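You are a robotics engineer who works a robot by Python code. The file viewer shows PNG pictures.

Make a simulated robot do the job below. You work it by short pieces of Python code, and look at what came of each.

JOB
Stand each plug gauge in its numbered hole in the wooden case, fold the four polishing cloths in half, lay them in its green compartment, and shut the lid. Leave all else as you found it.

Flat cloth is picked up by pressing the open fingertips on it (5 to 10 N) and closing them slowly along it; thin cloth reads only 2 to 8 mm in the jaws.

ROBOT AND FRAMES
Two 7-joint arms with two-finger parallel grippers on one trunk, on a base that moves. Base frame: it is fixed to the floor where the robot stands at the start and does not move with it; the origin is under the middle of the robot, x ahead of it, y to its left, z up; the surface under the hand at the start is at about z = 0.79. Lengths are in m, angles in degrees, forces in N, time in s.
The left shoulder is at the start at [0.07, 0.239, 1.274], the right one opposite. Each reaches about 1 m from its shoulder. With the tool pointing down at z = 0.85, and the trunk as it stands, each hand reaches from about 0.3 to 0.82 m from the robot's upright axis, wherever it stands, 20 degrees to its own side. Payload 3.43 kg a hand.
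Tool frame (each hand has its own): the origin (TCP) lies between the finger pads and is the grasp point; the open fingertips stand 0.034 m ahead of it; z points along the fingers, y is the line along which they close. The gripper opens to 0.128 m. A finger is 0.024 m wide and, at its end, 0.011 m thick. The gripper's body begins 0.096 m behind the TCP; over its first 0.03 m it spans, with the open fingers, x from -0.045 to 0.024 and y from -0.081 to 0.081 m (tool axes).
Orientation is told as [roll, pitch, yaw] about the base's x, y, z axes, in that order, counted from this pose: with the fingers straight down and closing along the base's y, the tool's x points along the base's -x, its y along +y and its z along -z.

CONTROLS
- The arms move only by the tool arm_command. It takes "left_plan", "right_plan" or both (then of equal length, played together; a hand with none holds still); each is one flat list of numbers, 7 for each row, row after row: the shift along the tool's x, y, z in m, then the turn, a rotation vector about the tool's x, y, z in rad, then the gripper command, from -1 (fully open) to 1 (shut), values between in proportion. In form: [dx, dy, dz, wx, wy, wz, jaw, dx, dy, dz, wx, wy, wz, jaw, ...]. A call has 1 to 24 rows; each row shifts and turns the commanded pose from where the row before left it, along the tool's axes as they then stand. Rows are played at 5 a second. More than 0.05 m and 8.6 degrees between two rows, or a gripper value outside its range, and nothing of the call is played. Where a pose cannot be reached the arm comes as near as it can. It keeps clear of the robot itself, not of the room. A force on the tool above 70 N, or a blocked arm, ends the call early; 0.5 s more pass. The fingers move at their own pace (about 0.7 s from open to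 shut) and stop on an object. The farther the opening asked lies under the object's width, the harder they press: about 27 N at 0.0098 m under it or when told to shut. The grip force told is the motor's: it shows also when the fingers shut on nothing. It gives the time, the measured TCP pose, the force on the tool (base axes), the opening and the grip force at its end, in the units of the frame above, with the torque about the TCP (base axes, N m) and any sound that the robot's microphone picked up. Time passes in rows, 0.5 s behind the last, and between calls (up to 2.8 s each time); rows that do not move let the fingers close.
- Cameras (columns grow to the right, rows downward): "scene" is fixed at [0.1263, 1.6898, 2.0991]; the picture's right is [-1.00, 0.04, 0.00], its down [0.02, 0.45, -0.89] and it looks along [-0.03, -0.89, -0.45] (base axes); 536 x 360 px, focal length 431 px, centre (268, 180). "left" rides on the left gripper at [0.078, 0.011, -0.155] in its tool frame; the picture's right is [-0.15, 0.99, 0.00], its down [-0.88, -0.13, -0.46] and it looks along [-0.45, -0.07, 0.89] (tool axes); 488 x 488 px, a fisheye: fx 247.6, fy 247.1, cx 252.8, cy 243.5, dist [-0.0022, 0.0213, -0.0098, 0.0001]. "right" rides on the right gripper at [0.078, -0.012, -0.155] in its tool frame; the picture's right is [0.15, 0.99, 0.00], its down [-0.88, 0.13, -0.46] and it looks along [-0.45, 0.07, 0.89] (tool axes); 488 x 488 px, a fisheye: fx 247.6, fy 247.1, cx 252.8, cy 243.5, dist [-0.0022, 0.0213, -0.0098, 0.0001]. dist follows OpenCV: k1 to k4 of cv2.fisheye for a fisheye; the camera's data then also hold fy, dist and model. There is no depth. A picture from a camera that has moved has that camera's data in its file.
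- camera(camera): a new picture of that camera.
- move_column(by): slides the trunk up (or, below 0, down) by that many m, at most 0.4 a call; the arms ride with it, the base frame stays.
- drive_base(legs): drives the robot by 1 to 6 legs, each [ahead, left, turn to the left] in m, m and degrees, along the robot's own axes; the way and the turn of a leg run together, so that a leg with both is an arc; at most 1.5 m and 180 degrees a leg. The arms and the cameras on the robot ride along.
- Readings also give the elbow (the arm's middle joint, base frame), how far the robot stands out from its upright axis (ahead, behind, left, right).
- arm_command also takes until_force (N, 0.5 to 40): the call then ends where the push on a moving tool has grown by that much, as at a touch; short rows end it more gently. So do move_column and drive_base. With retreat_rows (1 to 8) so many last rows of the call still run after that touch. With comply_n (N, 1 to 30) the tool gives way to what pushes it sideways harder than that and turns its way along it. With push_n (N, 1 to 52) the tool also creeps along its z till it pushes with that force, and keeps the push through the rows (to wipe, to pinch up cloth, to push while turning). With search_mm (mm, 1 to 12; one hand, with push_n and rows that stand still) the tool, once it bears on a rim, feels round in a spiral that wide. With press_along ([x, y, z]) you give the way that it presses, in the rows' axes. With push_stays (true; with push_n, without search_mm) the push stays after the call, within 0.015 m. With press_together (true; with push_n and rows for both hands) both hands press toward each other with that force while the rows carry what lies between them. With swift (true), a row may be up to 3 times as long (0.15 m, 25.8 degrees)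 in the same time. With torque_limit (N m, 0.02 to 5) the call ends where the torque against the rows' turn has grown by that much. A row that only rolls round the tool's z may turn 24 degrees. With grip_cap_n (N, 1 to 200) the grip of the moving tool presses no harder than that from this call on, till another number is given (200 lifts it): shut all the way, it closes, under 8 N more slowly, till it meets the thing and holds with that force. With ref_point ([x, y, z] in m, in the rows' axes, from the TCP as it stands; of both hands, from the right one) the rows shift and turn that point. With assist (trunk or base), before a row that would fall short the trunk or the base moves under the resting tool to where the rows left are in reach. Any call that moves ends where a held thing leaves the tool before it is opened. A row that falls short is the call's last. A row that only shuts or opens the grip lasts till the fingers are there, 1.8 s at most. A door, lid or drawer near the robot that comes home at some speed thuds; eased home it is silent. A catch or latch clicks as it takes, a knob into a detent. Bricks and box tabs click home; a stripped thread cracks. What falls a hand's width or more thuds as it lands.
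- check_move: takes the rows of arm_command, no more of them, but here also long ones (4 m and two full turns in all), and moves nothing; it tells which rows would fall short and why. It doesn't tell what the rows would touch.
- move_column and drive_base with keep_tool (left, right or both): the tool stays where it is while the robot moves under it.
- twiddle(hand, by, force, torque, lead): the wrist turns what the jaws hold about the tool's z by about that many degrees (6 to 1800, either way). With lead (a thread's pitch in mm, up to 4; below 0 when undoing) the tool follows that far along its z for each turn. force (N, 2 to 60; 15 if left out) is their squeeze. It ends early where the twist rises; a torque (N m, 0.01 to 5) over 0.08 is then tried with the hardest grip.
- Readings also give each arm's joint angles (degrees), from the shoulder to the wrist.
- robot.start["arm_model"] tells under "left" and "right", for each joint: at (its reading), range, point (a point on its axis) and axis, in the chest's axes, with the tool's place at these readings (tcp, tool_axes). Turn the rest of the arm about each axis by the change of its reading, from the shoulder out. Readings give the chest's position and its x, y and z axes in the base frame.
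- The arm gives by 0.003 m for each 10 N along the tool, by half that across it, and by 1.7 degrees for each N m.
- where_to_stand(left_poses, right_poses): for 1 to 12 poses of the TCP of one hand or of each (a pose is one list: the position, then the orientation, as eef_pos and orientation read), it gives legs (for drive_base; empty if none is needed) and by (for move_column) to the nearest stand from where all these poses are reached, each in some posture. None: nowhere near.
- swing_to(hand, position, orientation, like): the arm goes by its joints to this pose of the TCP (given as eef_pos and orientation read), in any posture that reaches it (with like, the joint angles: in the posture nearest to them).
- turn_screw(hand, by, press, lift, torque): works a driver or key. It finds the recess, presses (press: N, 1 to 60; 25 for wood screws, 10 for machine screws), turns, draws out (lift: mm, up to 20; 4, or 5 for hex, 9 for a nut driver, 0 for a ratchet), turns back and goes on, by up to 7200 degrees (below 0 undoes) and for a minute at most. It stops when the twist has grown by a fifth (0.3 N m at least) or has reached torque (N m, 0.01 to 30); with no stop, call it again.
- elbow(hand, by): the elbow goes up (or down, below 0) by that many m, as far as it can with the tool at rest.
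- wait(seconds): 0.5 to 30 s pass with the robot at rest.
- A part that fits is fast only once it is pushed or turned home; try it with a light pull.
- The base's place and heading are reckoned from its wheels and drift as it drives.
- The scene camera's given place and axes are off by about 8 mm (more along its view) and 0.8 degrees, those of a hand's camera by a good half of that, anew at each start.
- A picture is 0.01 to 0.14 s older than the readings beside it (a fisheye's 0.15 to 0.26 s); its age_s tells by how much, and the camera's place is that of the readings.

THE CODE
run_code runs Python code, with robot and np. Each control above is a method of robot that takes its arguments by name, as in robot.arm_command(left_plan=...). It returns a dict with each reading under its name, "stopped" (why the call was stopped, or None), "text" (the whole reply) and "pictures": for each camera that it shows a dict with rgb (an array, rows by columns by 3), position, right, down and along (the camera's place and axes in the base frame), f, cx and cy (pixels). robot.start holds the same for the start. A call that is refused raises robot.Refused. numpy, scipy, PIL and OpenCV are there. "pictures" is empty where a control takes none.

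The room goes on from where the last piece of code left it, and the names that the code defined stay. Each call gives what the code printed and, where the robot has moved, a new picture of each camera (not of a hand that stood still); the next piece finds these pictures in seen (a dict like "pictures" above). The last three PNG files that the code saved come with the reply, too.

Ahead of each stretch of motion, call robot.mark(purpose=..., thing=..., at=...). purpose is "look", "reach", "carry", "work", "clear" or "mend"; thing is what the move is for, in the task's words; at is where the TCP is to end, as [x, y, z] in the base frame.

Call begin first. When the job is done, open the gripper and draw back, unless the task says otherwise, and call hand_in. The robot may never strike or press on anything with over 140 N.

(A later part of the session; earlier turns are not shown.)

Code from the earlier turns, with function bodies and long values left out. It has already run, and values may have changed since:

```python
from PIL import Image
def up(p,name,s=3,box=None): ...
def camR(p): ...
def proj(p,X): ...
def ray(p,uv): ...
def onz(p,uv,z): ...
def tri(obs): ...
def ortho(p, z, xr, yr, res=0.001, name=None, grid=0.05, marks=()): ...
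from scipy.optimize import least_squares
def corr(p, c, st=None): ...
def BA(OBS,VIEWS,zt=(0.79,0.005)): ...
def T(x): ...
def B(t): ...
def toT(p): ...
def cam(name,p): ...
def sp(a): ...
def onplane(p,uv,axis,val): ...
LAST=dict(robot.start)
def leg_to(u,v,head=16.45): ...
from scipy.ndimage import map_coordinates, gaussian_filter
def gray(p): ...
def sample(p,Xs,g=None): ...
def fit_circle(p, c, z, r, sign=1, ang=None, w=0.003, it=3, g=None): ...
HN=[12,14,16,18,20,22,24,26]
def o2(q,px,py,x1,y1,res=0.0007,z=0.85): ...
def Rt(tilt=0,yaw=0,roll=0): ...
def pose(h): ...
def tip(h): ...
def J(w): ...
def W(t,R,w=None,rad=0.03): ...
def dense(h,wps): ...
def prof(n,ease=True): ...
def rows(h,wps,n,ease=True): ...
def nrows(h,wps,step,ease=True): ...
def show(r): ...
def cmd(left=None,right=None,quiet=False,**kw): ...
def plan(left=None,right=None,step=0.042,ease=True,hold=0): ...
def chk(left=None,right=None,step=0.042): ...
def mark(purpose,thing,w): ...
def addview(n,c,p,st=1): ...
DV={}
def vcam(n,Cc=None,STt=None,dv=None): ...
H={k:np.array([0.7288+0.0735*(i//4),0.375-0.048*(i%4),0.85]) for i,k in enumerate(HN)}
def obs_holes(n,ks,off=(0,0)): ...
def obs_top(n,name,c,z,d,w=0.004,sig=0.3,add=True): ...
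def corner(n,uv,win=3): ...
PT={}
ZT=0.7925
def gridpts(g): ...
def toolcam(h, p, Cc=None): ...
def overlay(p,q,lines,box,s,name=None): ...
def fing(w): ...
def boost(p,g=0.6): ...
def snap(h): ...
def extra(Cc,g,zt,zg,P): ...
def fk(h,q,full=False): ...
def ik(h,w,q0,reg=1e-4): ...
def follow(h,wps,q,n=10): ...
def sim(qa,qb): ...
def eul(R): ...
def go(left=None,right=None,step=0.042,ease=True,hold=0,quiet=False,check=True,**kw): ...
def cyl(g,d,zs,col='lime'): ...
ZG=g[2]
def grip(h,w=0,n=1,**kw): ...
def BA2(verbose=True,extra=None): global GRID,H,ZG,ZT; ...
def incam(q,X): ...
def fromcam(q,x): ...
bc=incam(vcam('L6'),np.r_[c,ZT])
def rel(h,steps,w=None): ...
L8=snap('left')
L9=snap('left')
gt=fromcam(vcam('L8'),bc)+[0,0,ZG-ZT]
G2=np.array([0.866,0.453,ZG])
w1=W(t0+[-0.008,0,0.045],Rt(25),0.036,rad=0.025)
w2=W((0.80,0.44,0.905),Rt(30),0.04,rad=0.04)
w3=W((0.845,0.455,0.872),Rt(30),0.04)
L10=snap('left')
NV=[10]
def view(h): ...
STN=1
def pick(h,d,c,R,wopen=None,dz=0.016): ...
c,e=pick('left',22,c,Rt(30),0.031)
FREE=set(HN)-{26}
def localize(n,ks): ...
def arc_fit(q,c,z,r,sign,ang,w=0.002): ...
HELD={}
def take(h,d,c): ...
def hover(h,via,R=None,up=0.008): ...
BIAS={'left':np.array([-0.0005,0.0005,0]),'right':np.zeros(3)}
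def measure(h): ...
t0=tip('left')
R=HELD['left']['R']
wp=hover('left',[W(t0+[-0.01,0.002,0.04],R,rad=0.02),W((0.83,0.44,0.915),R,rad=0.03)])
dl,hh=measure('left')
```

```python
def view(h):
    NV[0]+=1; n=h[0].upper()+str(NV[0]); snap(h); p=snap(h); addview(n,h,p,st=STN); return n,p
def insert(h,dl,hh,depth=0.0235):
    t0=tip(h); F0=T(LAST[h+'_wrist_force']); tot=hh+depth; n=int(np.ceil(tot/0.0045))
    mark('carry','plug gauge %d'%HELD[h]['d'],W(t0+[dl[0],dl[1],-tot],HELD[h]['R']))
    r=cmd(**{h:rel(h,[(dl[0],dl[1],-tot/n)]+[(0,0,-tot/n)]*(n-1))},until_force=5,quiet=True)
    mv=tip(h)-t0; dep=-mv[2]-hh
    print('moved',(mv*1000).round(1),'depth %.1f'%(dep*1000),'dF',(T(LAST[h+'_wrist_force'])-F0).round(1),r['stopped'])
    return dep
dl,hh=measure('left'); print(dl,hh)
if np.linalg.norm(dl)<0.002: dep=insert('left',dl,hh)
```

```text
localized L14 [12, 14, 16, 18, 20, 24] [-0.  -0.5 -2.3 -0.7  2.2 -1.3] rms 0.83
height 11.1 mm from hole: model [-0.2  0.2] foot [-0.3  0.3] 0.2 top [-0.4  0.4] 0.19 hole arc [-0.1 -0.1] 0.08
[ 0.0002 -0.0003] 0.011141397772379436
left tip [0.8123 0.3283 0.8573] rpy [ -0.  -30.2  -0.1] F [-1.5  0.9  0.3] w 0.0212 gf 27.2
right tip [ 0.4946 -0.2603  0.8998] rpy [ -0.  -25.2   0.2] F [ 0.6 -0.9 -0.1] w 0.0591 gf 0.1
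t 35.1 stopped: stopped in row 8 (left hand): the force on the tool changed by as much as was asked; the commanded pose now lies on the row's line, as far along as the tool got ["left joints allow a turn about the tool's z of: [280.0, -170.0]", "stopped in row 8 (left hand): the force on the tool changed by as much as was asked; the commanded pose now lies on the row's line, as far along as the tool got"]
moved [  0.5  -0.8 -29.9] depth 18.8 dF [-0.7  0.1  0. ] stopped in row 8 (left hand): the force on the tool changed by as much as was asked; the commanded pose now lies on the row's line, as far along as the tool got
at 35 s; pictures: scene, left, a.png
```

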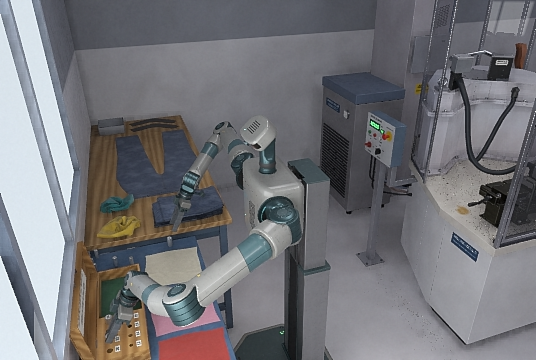

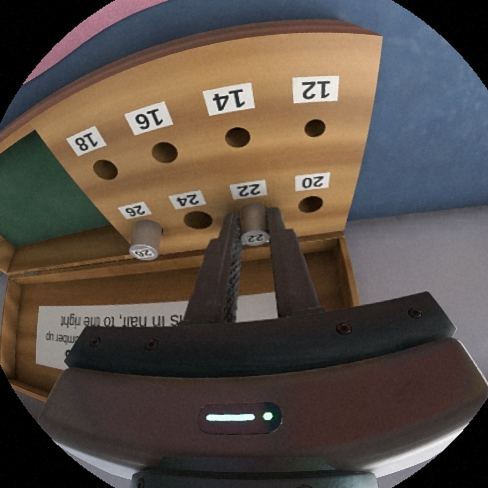

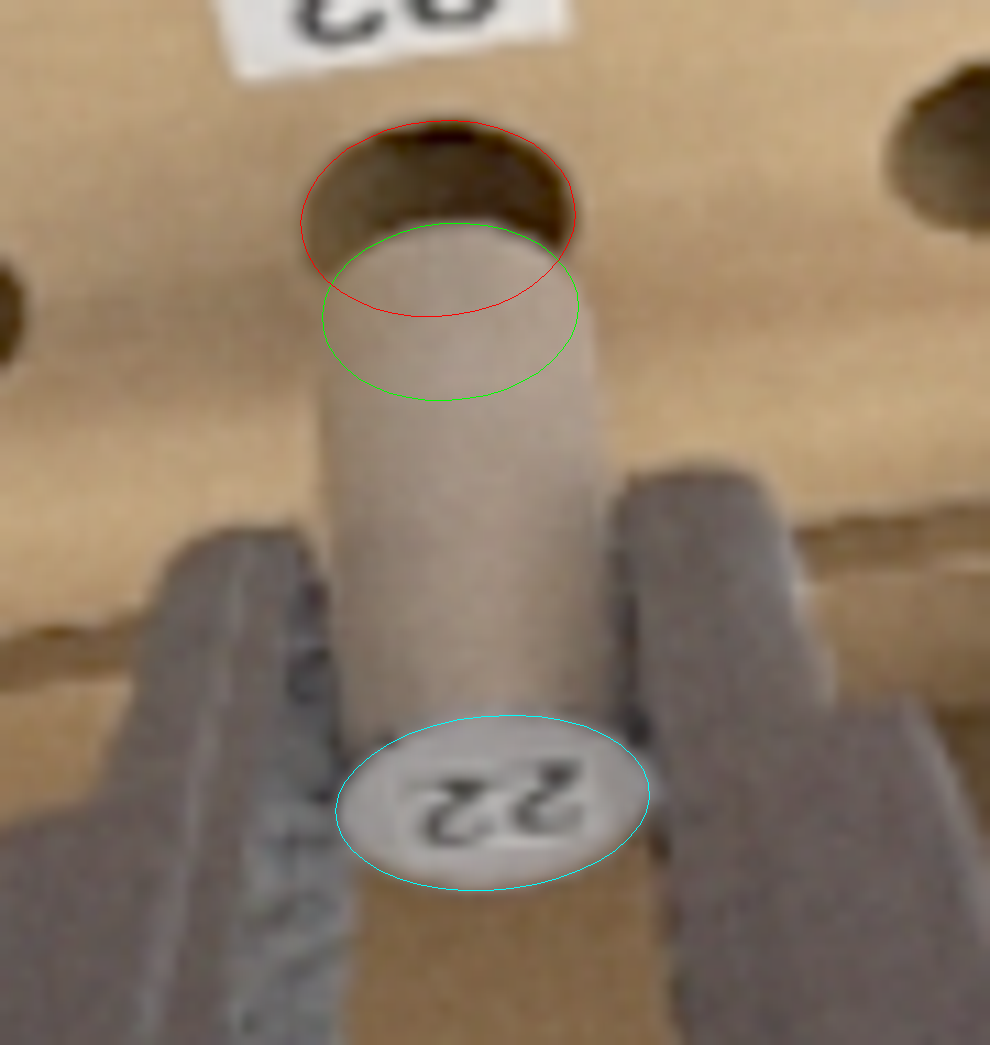

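```python
def release(h):
    d=HELD[h]['d']; t0=tip(h); mark('clear','plug gauge %d'%d,W(t0+[-0.01,0,0.045],HELD[h]['R']))
    grip(h,d/1000+0.009,quiet=True); FREE.discard(d); return t0
t0=release('left'); R=HELD['left']['R']
wl=[W(t0+[-0.012,0,0.05],R,0.031,rad=0.025),W((0.68,0.45,0.96),Rt(15,-35),0.04,rad=0.1),W((0.53,0.60,0.98),Rt(0,-90),0.05)]
g=PT['G24']; R=Rt(25); tt=np.array([g[0],g[1],ZG-0.016])
wr=[W(tt+[-0.009,0,0.03],R,0.04,rad=0.015),W(tt+[0.002,0,0],R,0.04)]
mark('reach','plug gauge 24',wr[-1]); go(wl,wr)
n,p=view('right'); c,r_=obs_top(n,'G24',g,ZG,24); print((c-tip('right')[:2])*1000)
overlay(boost(p),vcam(n),cyl(c,24,(ZG,ZT)),(170,170,340,320),6,'a.png')
```

```text
left tip [0.5297 0.5996 0.9798] rpy [  0.1   0.  -89.8] F [ 0.2 -0.1 -0.2] w 0.0481 gf 0.0
right tip [ 0.5211 -0.2689  0.8217] rpy [  0.3 -24.9  -0.3] F [ 0.4 -0.4 -0.1] w 0.0409 gf 0.0
t 39.7 stopped: None ["left joints allow a turn about the tool's z of: [130.0, -210.0]", "right joints allow a turn about the tool's z of: [280.0, -60.0]"]
  R15 G24 [ 0.5186 -0.2702] 23.4 0.15
[-2.4815 -1.322 ]
at 40 s; pictures: scene, right, left, a.png
```

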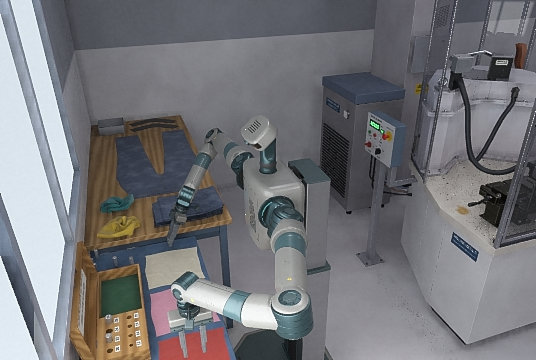

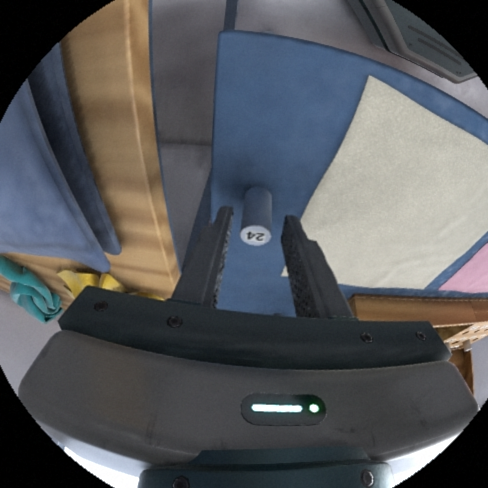

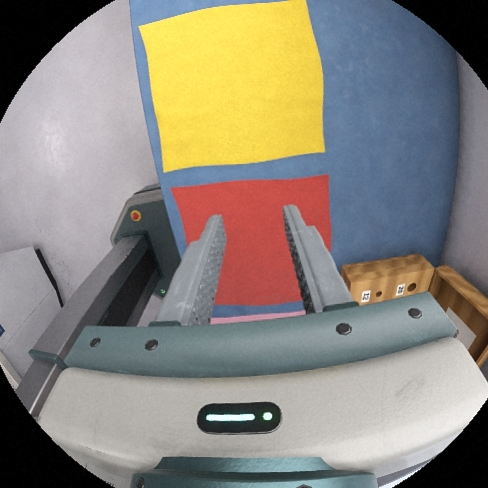

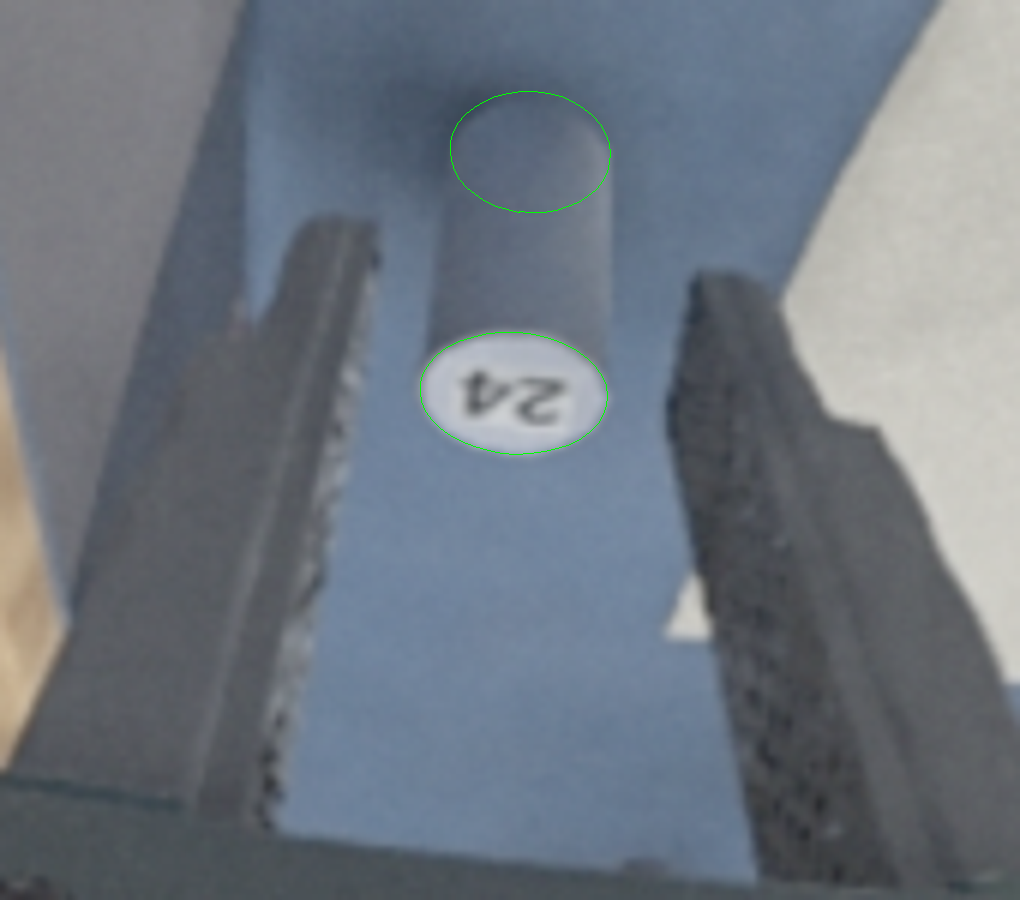

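```python
take('right',24,c); t0=tip('right'); R=HELD['right']['R']
wp=hover('right',[W(t0+[0,0,0.05],R,rad=0.03),W((0.62,-0.12,0.935),R,rad=0.08),W((0.77,0.22,0.93),R,rad=0.04)])
mark('carry','plug gauge 24',wp[-1]); go(right=wp,step=0.048)
dl,hh=measure('right'); print(dl,hh,LAST['right_joint angles'])
```

```text
grip width 0.0235 force 26.4
no holes in R16
  R16 G24 [ 0.5193 -0.2692] 23.3 0.18
off [-0.002   0.     -0.0323]
left tip [0.5297 0.6008 0.9791] rpy [ -0.    0.1 -89.7] F [-0.1  0.2 -0.2] w 0.0481 gf 0.0
right tip [0.8099 0.2813 0.8858] rpy [  0.1 -25.3   0.1] F [ 0.8 -0.4 -2.3] w 0.0232 gf 26.9
t 44.9 stopped: None ["right joints allow a turn about the tool's z of: [300.0, -80.0]"]
localized R17 [12, 14, 16, 18, 20] [-0.5 -1.9  0.4  0.5  0.1 -0.4] rms 0.47
height 6.2 mm from hole: model [-2.4  2.2] foot [-2.3  1.7] 0.08 top [-2.5  2.2] 0.22 hole arc [-0.  -0.1] 0.13
[ 0.0023 -0.0018] 0.006209923817982466 [75.5, 3.4, -90.9, 78.3, -128.9, 79.5, -101.2]
at 45 s; pictures: scene, right, a.png
```

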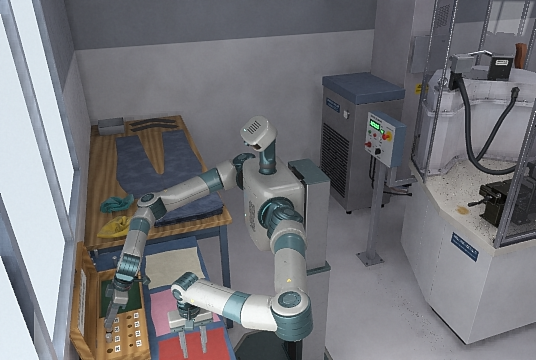

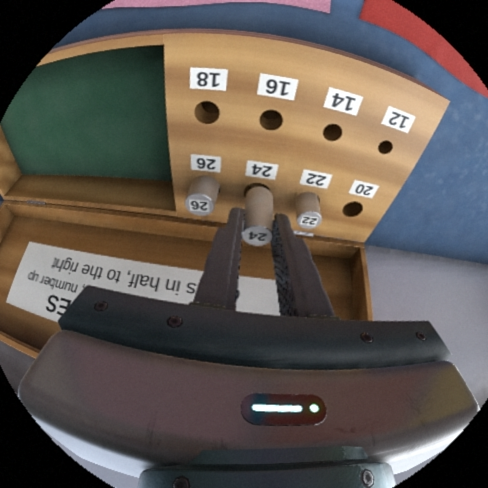

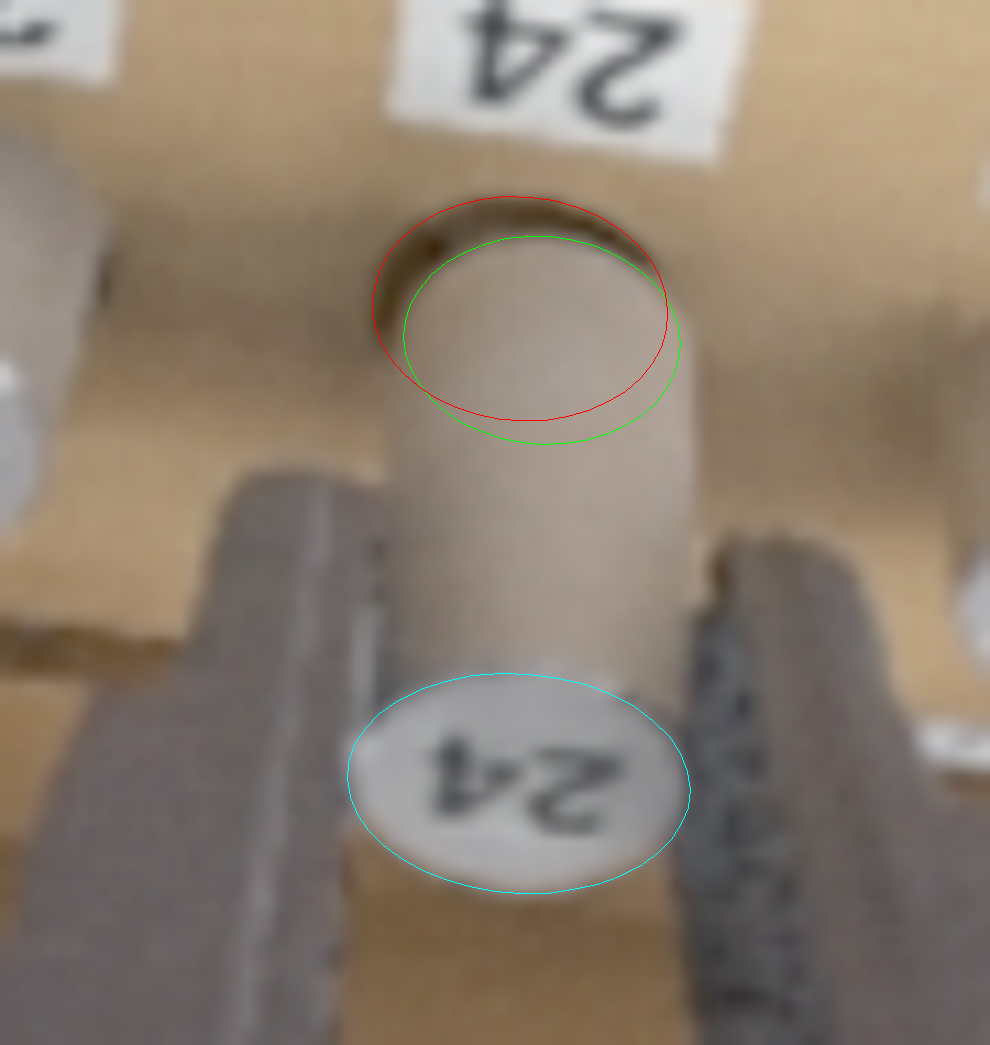

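```python
def settle_insert(h,dl,hh,tol=0.0012):
    for k in range(2):
        if np.linalg.norm(dl)<=tol: break
        dz=max(0,hh-0.004)
        cmd(**{h:rel(h,[(dl[0]/2,dl[1]/2,-dz/2)]*2)},quiet=True); dl,hh=measure(h)
    if np.linalg.norm(dl)>tol*1.3: print('still off',dl); return -1
    return insert(h,dl,hh,0.023)
dep=settle_insert('right',dl,hh); show(dict(text='',stopped=None))
```

```text
localized R18 [12, 14, 16, 18, 20] [-0.2 -1.2  1.  -0.4  0.6 -1.3] rms 0.49
height 4.7 mm from hole: model [-0.5 -0.9] foot [-0.4 -1.2] 0.07 top [-0.7 -0.9] 0.22 hole arc [ 0.1 -0.2] 0.13
left tip [0.5299 0.6008 0.9789] rpy [ -0.    0.1 -89.7] F [-0.1  0.1  0.2] w 0.0481 gf 0.0
right tip [0.8122 0.2802 0.8585] rpy [ -0.1 -25.1   0.1] F [ 0.7 -0.3 -2. ] w 0.0232 gf 26.8
t 48.0 stopped: stopped in row 7 (right hand): the force on the tool changed by as much as was asked; the commanded pose now lies on the row's line, as far along as the tool got ["right joints allow a turn about the tool's z of: [300.0, -80.0]", "stopped in row 7 (right hand): the force on the tool changed by as much as was asked; the commanded pose now lies on the row's line, as far along as the tool got"]
moved [  0.    1.  -24.8] depth 20.0 dF [-0.3  0.6  0.4] stopped in row 7 (right hand): the force on the tool changed by as much as was asked; the commanded pose now lies on the row's line, as far along as the tool got
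left tip [0.5299 0.6008 0.9789] rpy [ -0.    0.1 -89.7] F [-0.1  0.1  0.2] w 0.0481 gf 0.0
right tip [0.8122 0.2802 0.8585] rpy [ -0.1 -25.1   0.1] F [ 0.7 -0.3 -2. ] w 0.0232 gf 26.8
t 48.0 stopped: None ['']
at 48 s; pictures: scene, right, a.png
```

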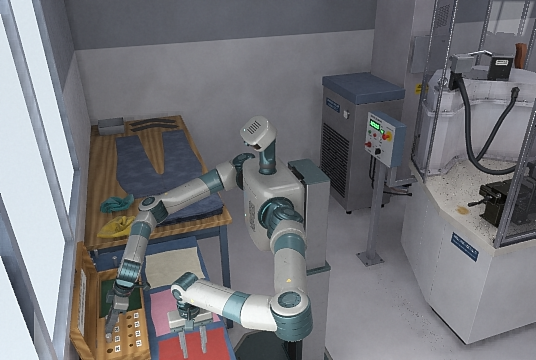

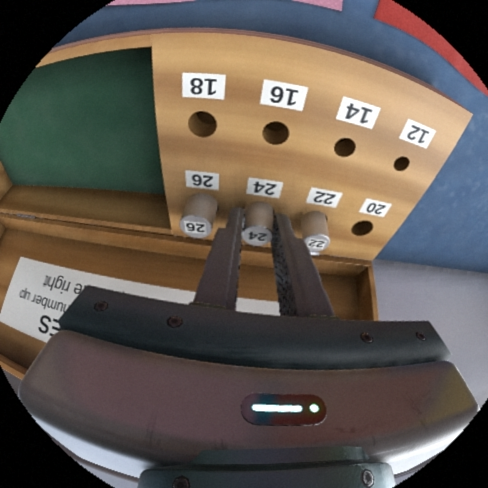

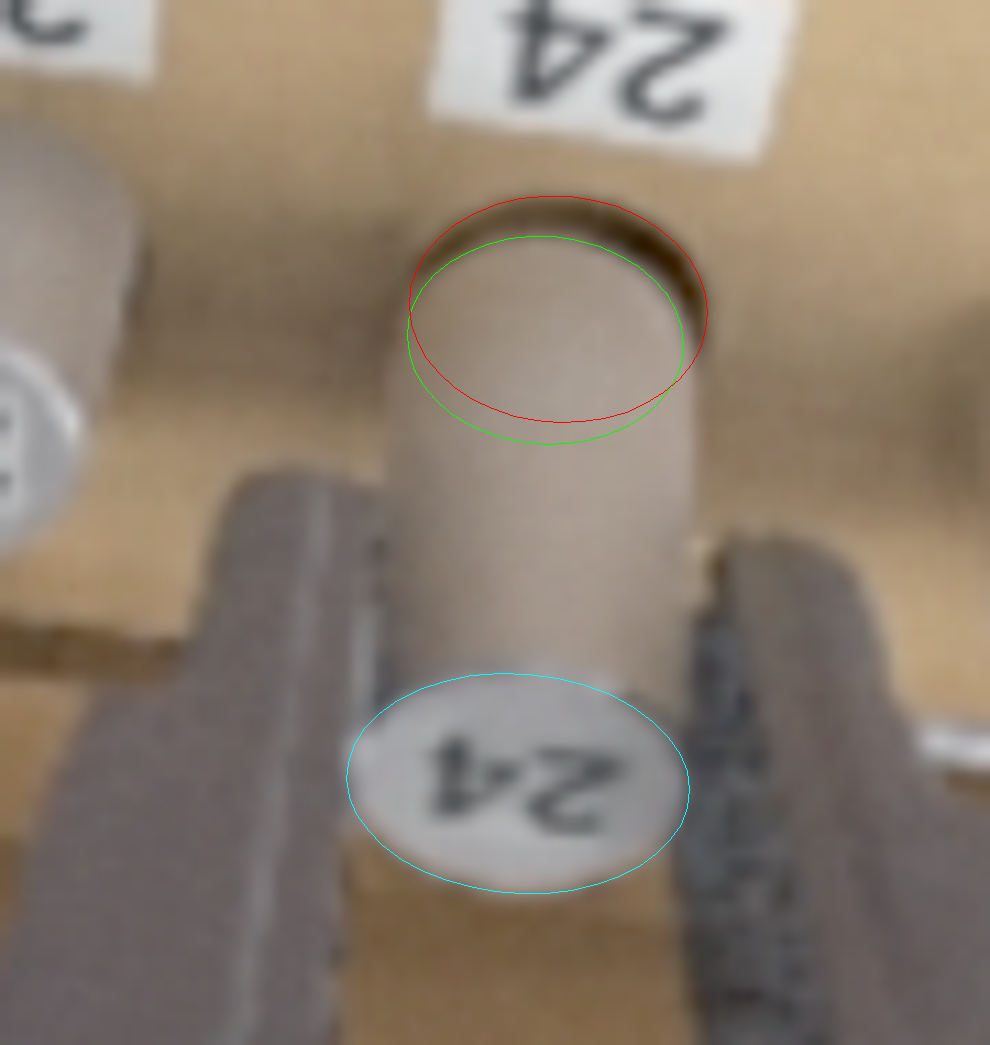

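```python
BIAS['right']=np.array([0.0018,-0.001,0.001])
q=vcam('R2')
GS={'G3':onz(q,(330-254/7-.5,330-287/7-.5),ZG),'G5':onz(q,(330-420/7-.5,330-178/7-.5),ZG),'G8':onz(q,(330-549/7-.5,330-185/7-.5),ZT),'G6':onz(q,(330-737/7-.5,330-232/7-.5),ZT)}; print(GS)
def to_next(h,g,R,w=0.04,back=0.018,up=0.04):
    t0=release(h); R0_=HELD[h]['R']; f=R[:,2].copy(); f[2]=0; f/=np.linalg.norm(f)
    end=np.array([g[0],g[1],ZG+up])-f*back
    wp=[W(t0+[-0.012,0,0.052],R0_,HELD[h]['d']/1000+0.009,rad=0.025),W((min(end[0]-0.02,0.80),end[1]+0.05,0.915),R,w,rad=0.05),W(end,R,w)]
    mark('reach','next plug gauge',wp[-1]); go(**{h:wp},step=0.048,quiet=True)
    n,p=view(h); return n,p
n,p=to_next('right',GS['G3'],Rt(25))
c,r_=obs_top(n,'G3',GS['G3'],ZG,17,add=False,w=0.006)
Image.fromarray(boost(p)['rgb']).crop((190,160,330,330)).resize((980,1190),Image.LANCZOS).rotate(180).save('a.png')
ortho(vcam(n),ZG,(0.66,0.92),(-0.32,-0.08),0.00025,'b.png',grid=0.02,marks=[c])
```

```text
{'G3': array([ 0.7111, -0.1683,  0.8373]), 'G5': array([ 0.7847, -0.1955,  0.8373]), 'G8': array([ 0.8944, -0.2209,  0.7897]), 'G6': array([ 0.875 , -0.2867,  0.7897])}
  R19 G3 [ 0.7117 -0.1666] 18.3 0.17
at 53 s; pictures: scene, right, a.png, b.png
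```

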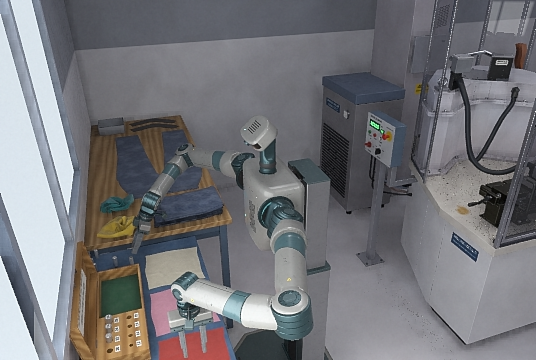

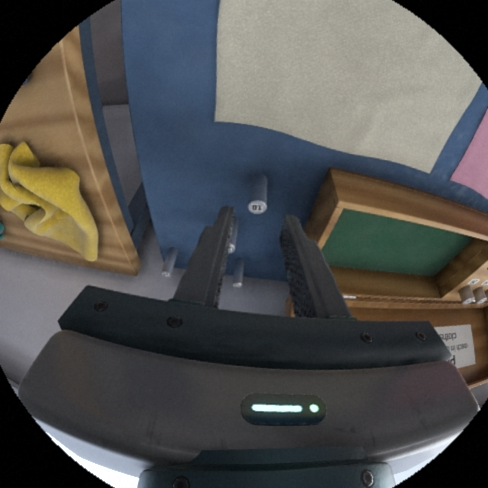

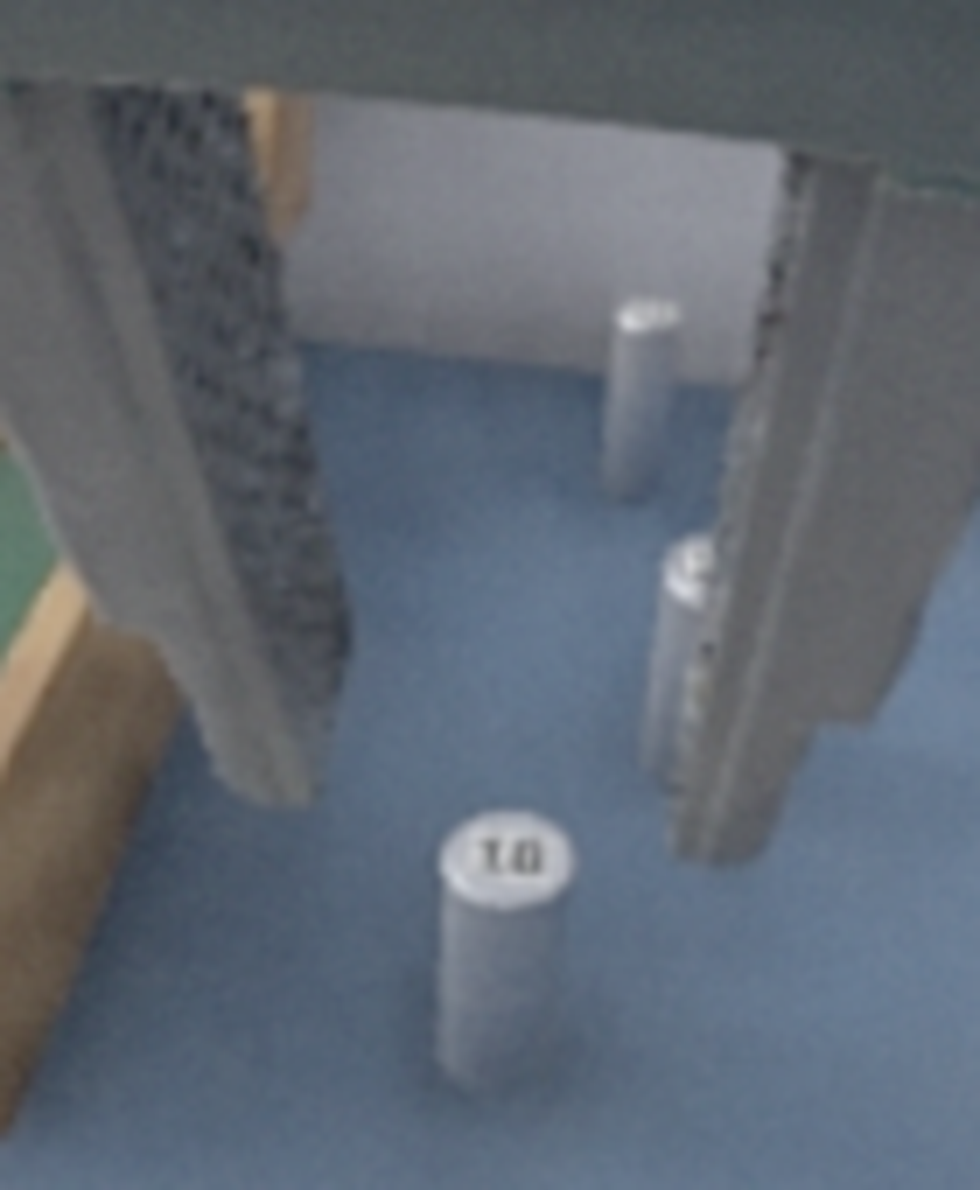

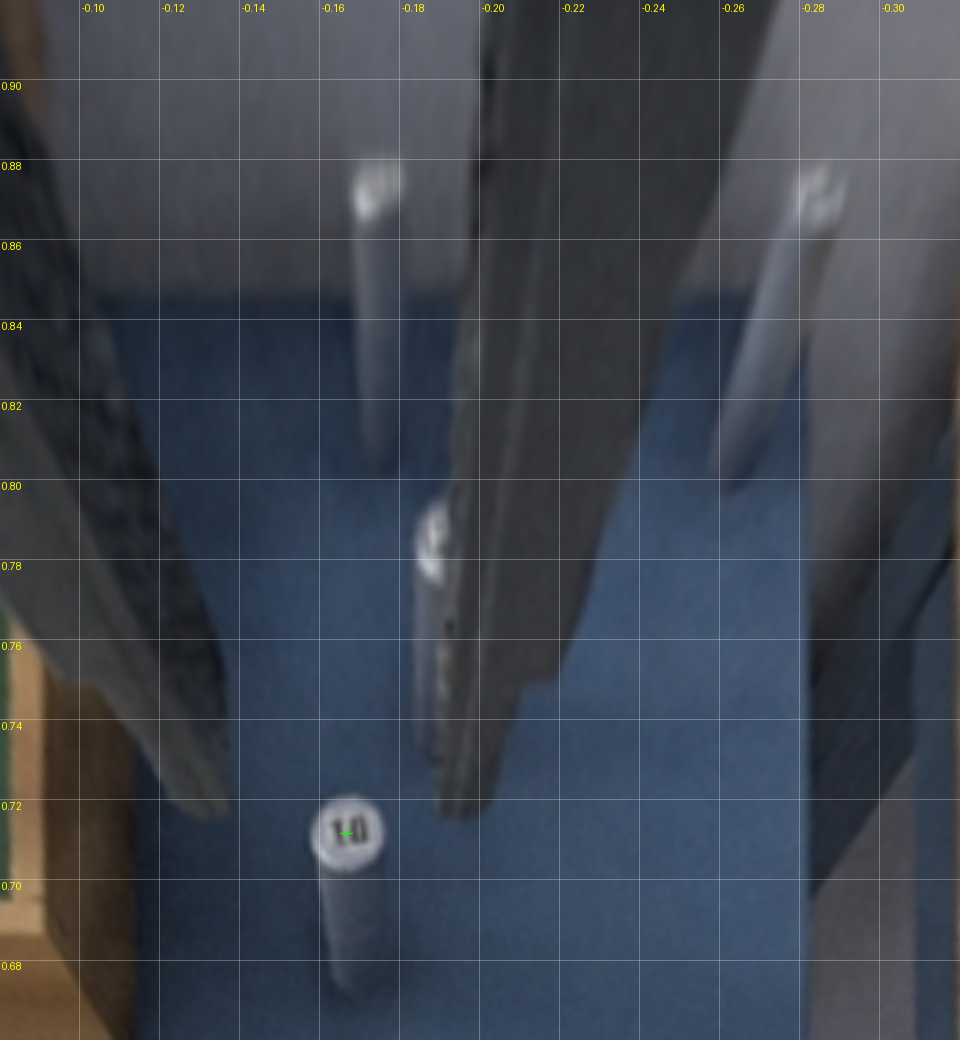

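```python
GS['G7']=np.array([0.873,-0.175,ZG]); GS['G6']=np.array([0.872,-0.285,ZG])
def fetch(h,d,c,R,Rh=None,via=None):
    c,e=pick(h,d,c,R)
    if abs(e)>0.0022:
        cmd(**{h:rel(h,[R[:,1]*e])},quiet=True)
    w=take(h,d,c)
    if abs(w*1000+0.7-d)>0.9: print('width does not match!'); return None
    t0=tip(h); R=HELD[h]['R']; Rh=R if Rh is None else Rh
    wp=hover(h,[W(t0+[-0.004,0,0.055],R,rad=0.025),W((min(t0[0]-0.03,0.79),t0[1]+0.05,0.925),R,rad=0.05),W((H[d][0]-0.015,H[d][1]-0.06,0.93),Rh,rad=0.04)],R=Rh)
    mark('carry','plug gauge %d'%d,wp[-1]); go(**{h:wp},step=0.048,quiet=True)
    return measure(h)
m=fetch('right',18,c,Rt(25)); print(m)
```

```text
R20 G18 [ 0.7119 -0.1624] 16.7 0.69
gauge minus tip [-0.6099  4.3415] across 4.341526709041838 tip [ 0.7125 -0.1667  0.8207]
grip width 0.017 force 27.0
no holes in R21
  R21 G18 [ 0.7118 -0.1628] 17.2 0.26
off [-0.0016 -0.0002 -0.031 ]
localized R22 [16, 12, 20, 14] [ 0.3 -1.7  0.4 -0.   0.5 -0.3] rms 0.45
height 8.6 mm from hole: model [-0.2 -1.1] foot [-0.5 -0.4] 0.2 top [-0.2 -1. ] 0.25 hole arc [-0. -0.] 0.13
(array([0.0005, 0.0004]), np.float64(0.008586448709836825))
at 59 s; pictures: scene, right, a.png
```

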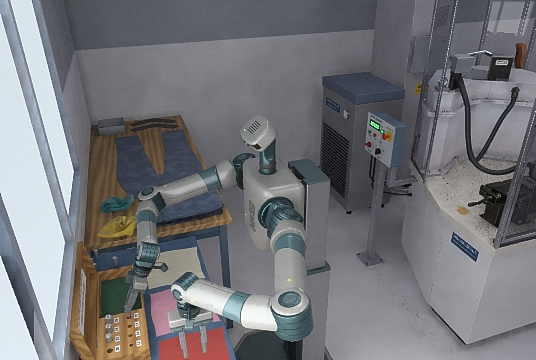

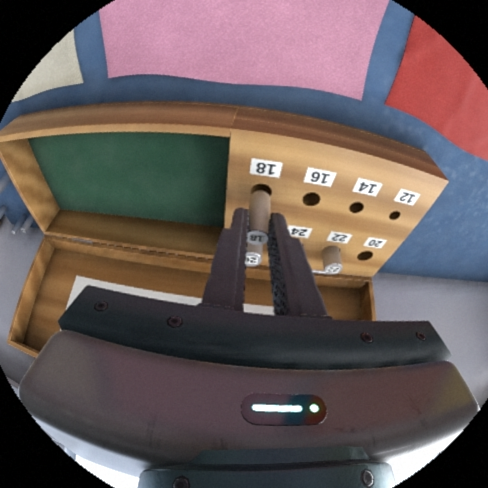

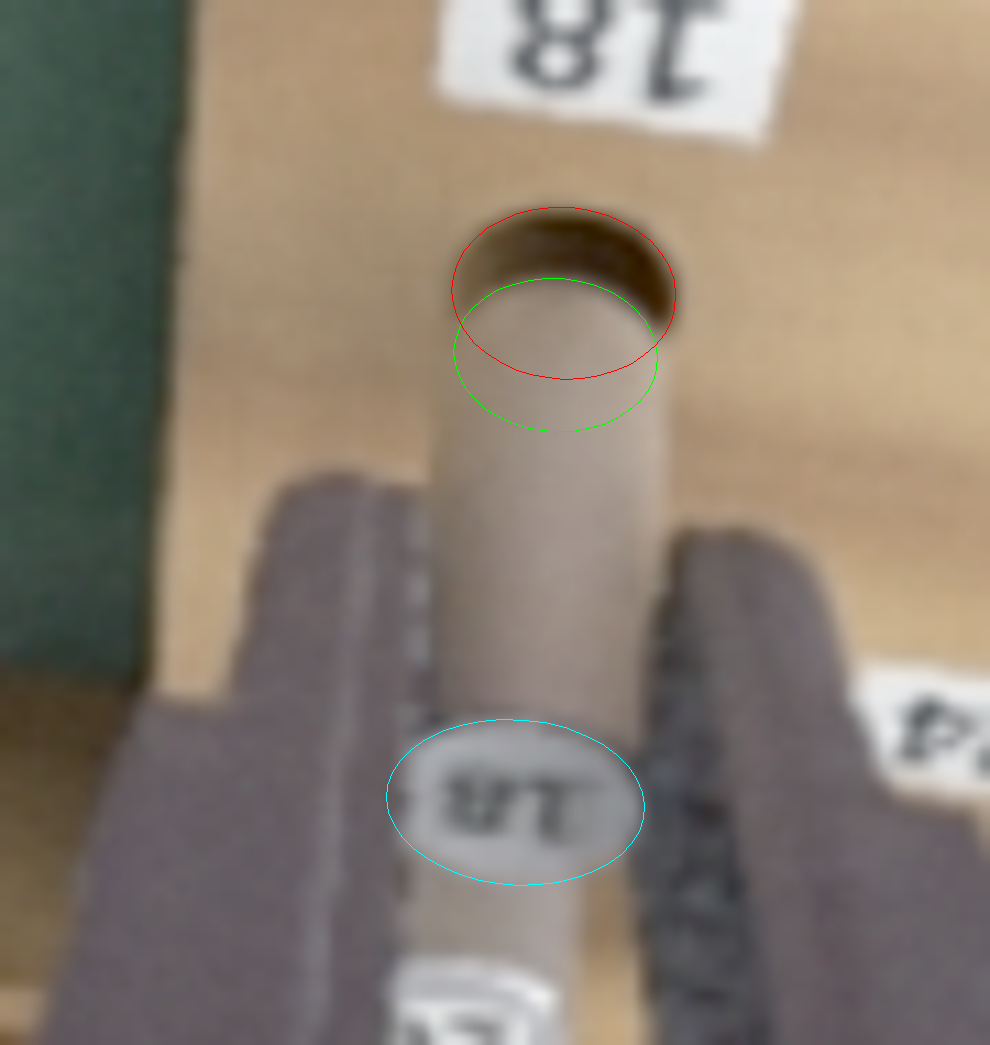

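```python
dl,hh=measure('right'); dep=settle_insert('right',dl,hh)
if dep>0.017:
    n,p=to_next('right',GS['G5'],Rt(25),w=0.04)
    for i in range(5):
        if i: n,p=view('right')
        c,r_=obs_top(n,'G5',GS['G5'],ZG,20,add=False,w=0.006); print(p['position'],p['age_s'],LAST.get('taken'))
    print(tip('right'))
    Image.fromarray(boost(p)['rgb']).crop((170,160,330,330)).resize((1120,1190),Image.LANCZOS).rotate(180).save('a.png')
    ortho(vcam(n),ZG,(0.74,0.92),(-0.32,-0.08),0.00025,'b.png',grid=0.02,marks=[c])
```

```text
localized R23 [16, 12, 20, 14] [ 0.2 -1.5  0.5  0.   0.5 -0.3] rms 0.41
height 8.6 mm from hole: model [-0.2 -1.1] foot [-0.5 -0.3] 0.14 top [-0.2 -0.9] 0.25 hole arc [-0.  0.] 0.14
moved [  0.4   1.2 -29.5] depth 20.9 dF [-0.8  1.4  3.7] None
  R24 G5 [ 0.7845 -0.1947] 19.9 0.29
[ 0.6512 -0.0244  1.0152] 0.223 
  R25 G5 [ 0.7845 -0.1947] 19.9 0.25
[ 0.6512 -0.0244  1.0152] 0.223 
  R26 G5 [ 0.7845 -0.1948] 19.9 0.27
[ 0.6512 -0.0244  1.0152] 0.223 
  R27 G5 [ 0.7846 -0.1948] 19.9 0.27
[ 0.6512 -0.0244  1.0152] 0.223 
  R28 G5 [ 0.7845 -0.1948] 19.9 0.27
[ 0.6512 -0.0244  1.0152] 0.223 
[ 0.7677 -0.1965  0.8764]
at 66 s; pictures: scene, right, a.png, b.png
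```

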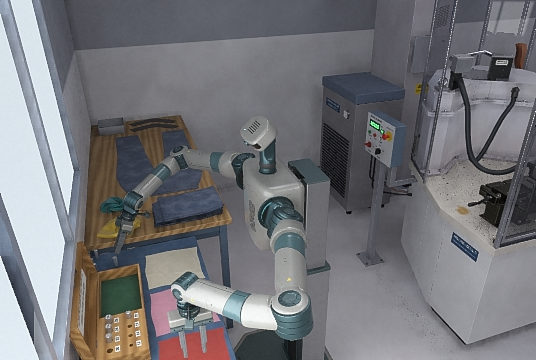

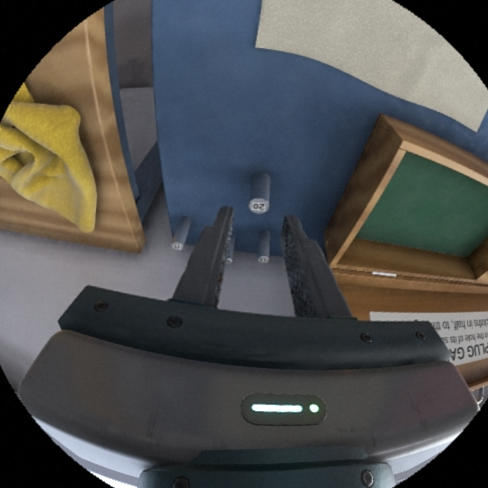

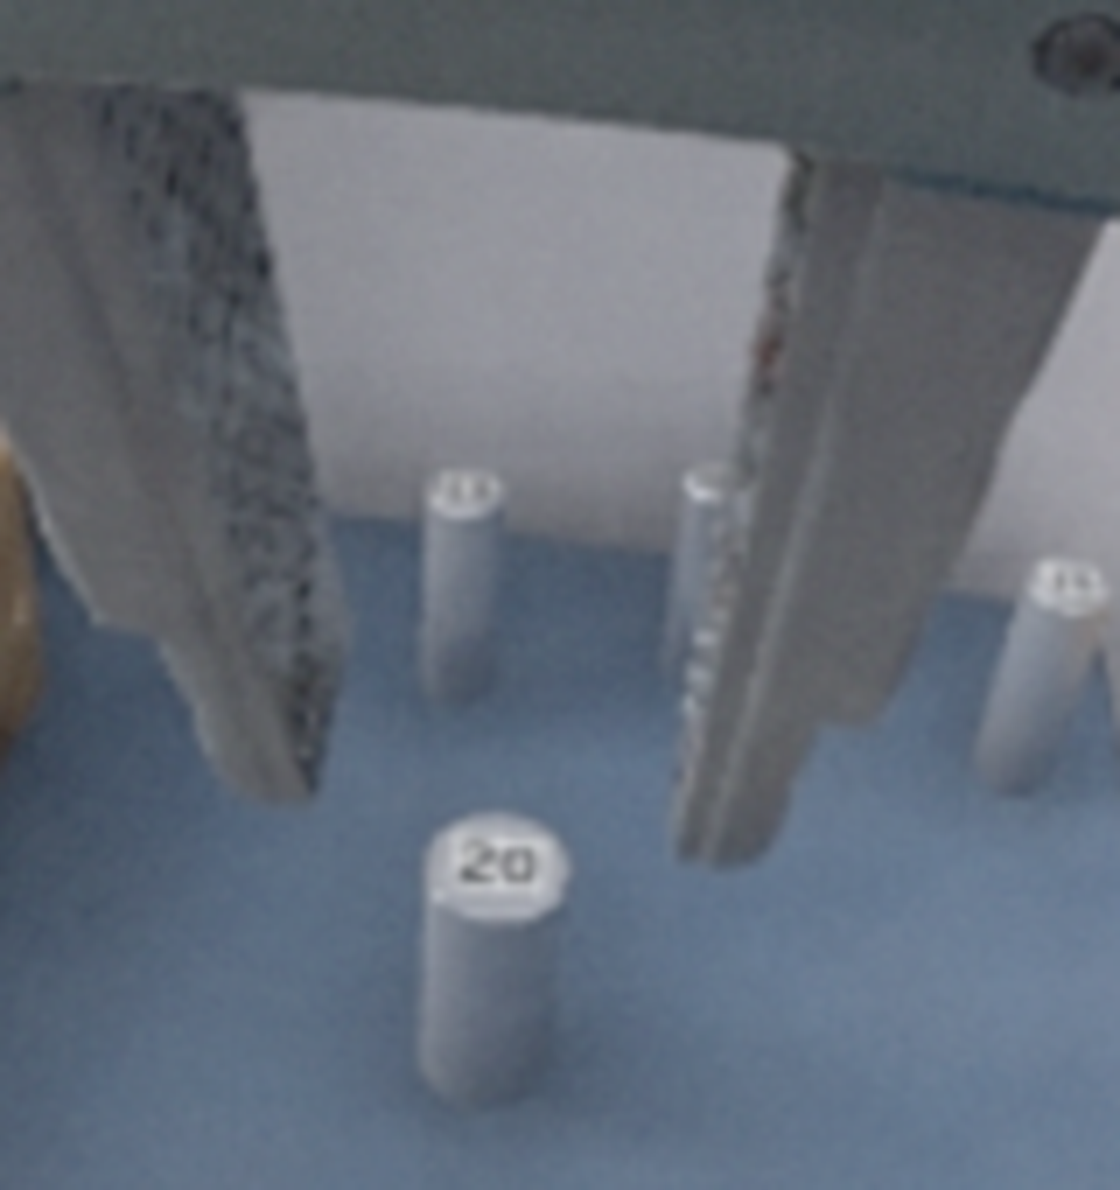

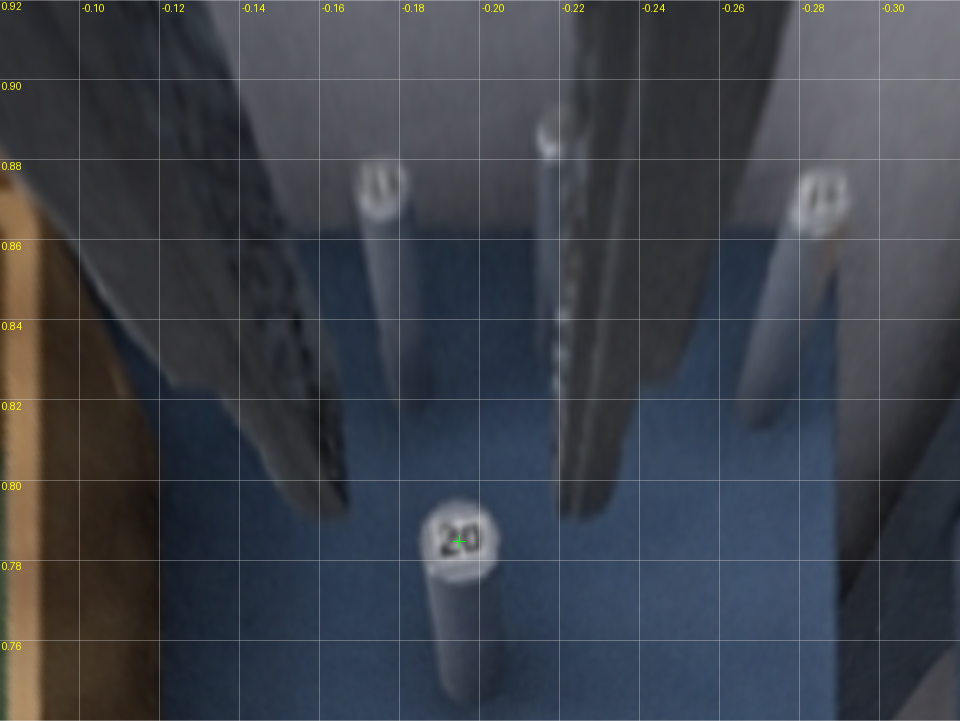

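```python
def obs_top(n,name,c,z,d,w=0.003,sig=0.3,add=False):
    q=vcam(n); cc,r_,e=fit_circle(q,c,z,d/2000,sign=-1,w=w,it=4)
    good=e<0.4 and abs(r_*2000-d+0.3)<1.3
    print(' ',n,name,cc,round(r_*2000,1),round(e,2),'' if good else 'POOR')
    if not good and w<=0.003: return np.array(c[:2],float),d/2000
    return cc,r_
m=fetch('right',20,c,Rt(25)); print(m)
if m is not None and np.linalg.norm(m[0])<0.004: dep=settle_insert('right',*m)
```

```text
R29 G20 [ 0.783  -0.1948] 19.3 0.2 
gauge minus tip [-2.3007 -0.1804] across -0.18037924026972907 tip [ 0.7853 -0.1946  0.8206]
grip width 0.0191 force 26.9
no holes in R30
  R30 G20 [ 0.7859 -0.1944] 19.5 0.21 
off [-0.0001  0.0002 -0.0319]
localized R31 [16, 12, 14] [ 0.   0.5  0.4 -1.1  0.3 -0.4] rms 0.37
height 10.3 mm from hole: model [ 0.  -0.8] foot [-0.1 -1. ] 0.15 top [ 0.3 -0.7] 0.19 hole arc [ 0.3 -0.3] 0.13
(array([0.0004, 0.0008]), np.float64(0.010291088720841945))
moved [  1.2   0.3 -31.8] depth 21.5 dF [0.  0.5 3.4] None
at 74 s; pictures: scene, right, a.png
```

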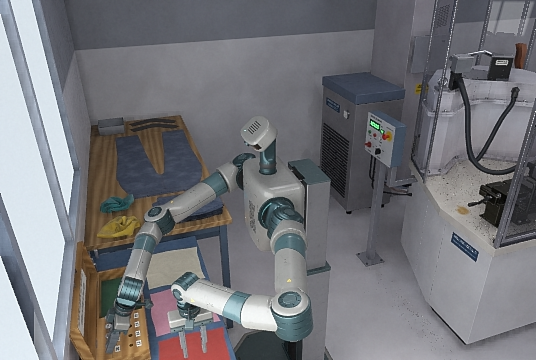

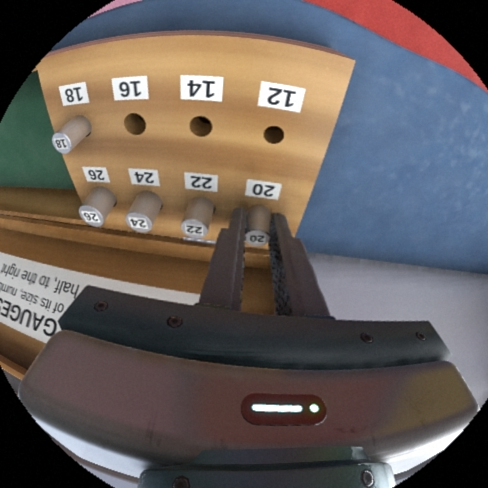

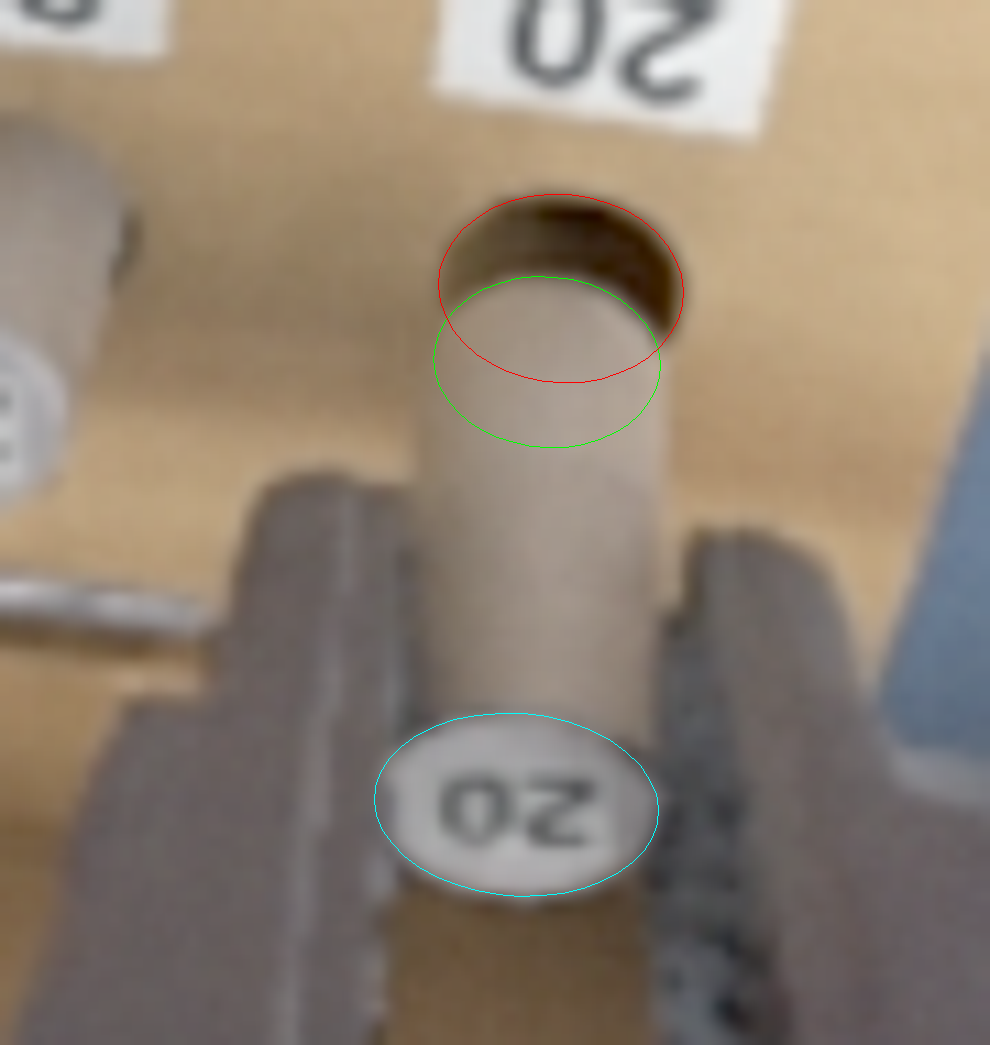

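```python
GS['G6']=np.array([0.870,-0.285,ZG]); GS['G7']=np.array([0.873,-0.1755,ZG]); GS['G8']=np.array([0.887,-0.2205,ZG])
n,p=to_next('right',GS['G6'],Rt(25),w=0.034,up=0.035)
c,r_=obs_top(n,'G6',GS['G6'],ZG,16,w=0.004)
for k,d in (('G7',14),('G8',12)): obs_top(n,k,GS[k],ZG,d,w=0.004)
Image.fromarray(boost(p)['rgb']).crop((200,160,400,300)).resize((1400,980),Image.LANCZOS).rotate(180).save('a.png')
ortho(vcam(n),ZG,(0.80,0.92),(-0.32,-0.08),0.0002,'b.png',grid=0.02,marks=[c])
```

```text
R32 G6 [ 0.8701 -0.2847] 16.3 0.15 
  R32 G7 [ 0.873  -0.1754] 14.0 0.22 
  R32 G8 [ 0.8865 -0.22  ] 12.2 0.28
at 80 s; pictures: scene, right, a.png, b.png
```

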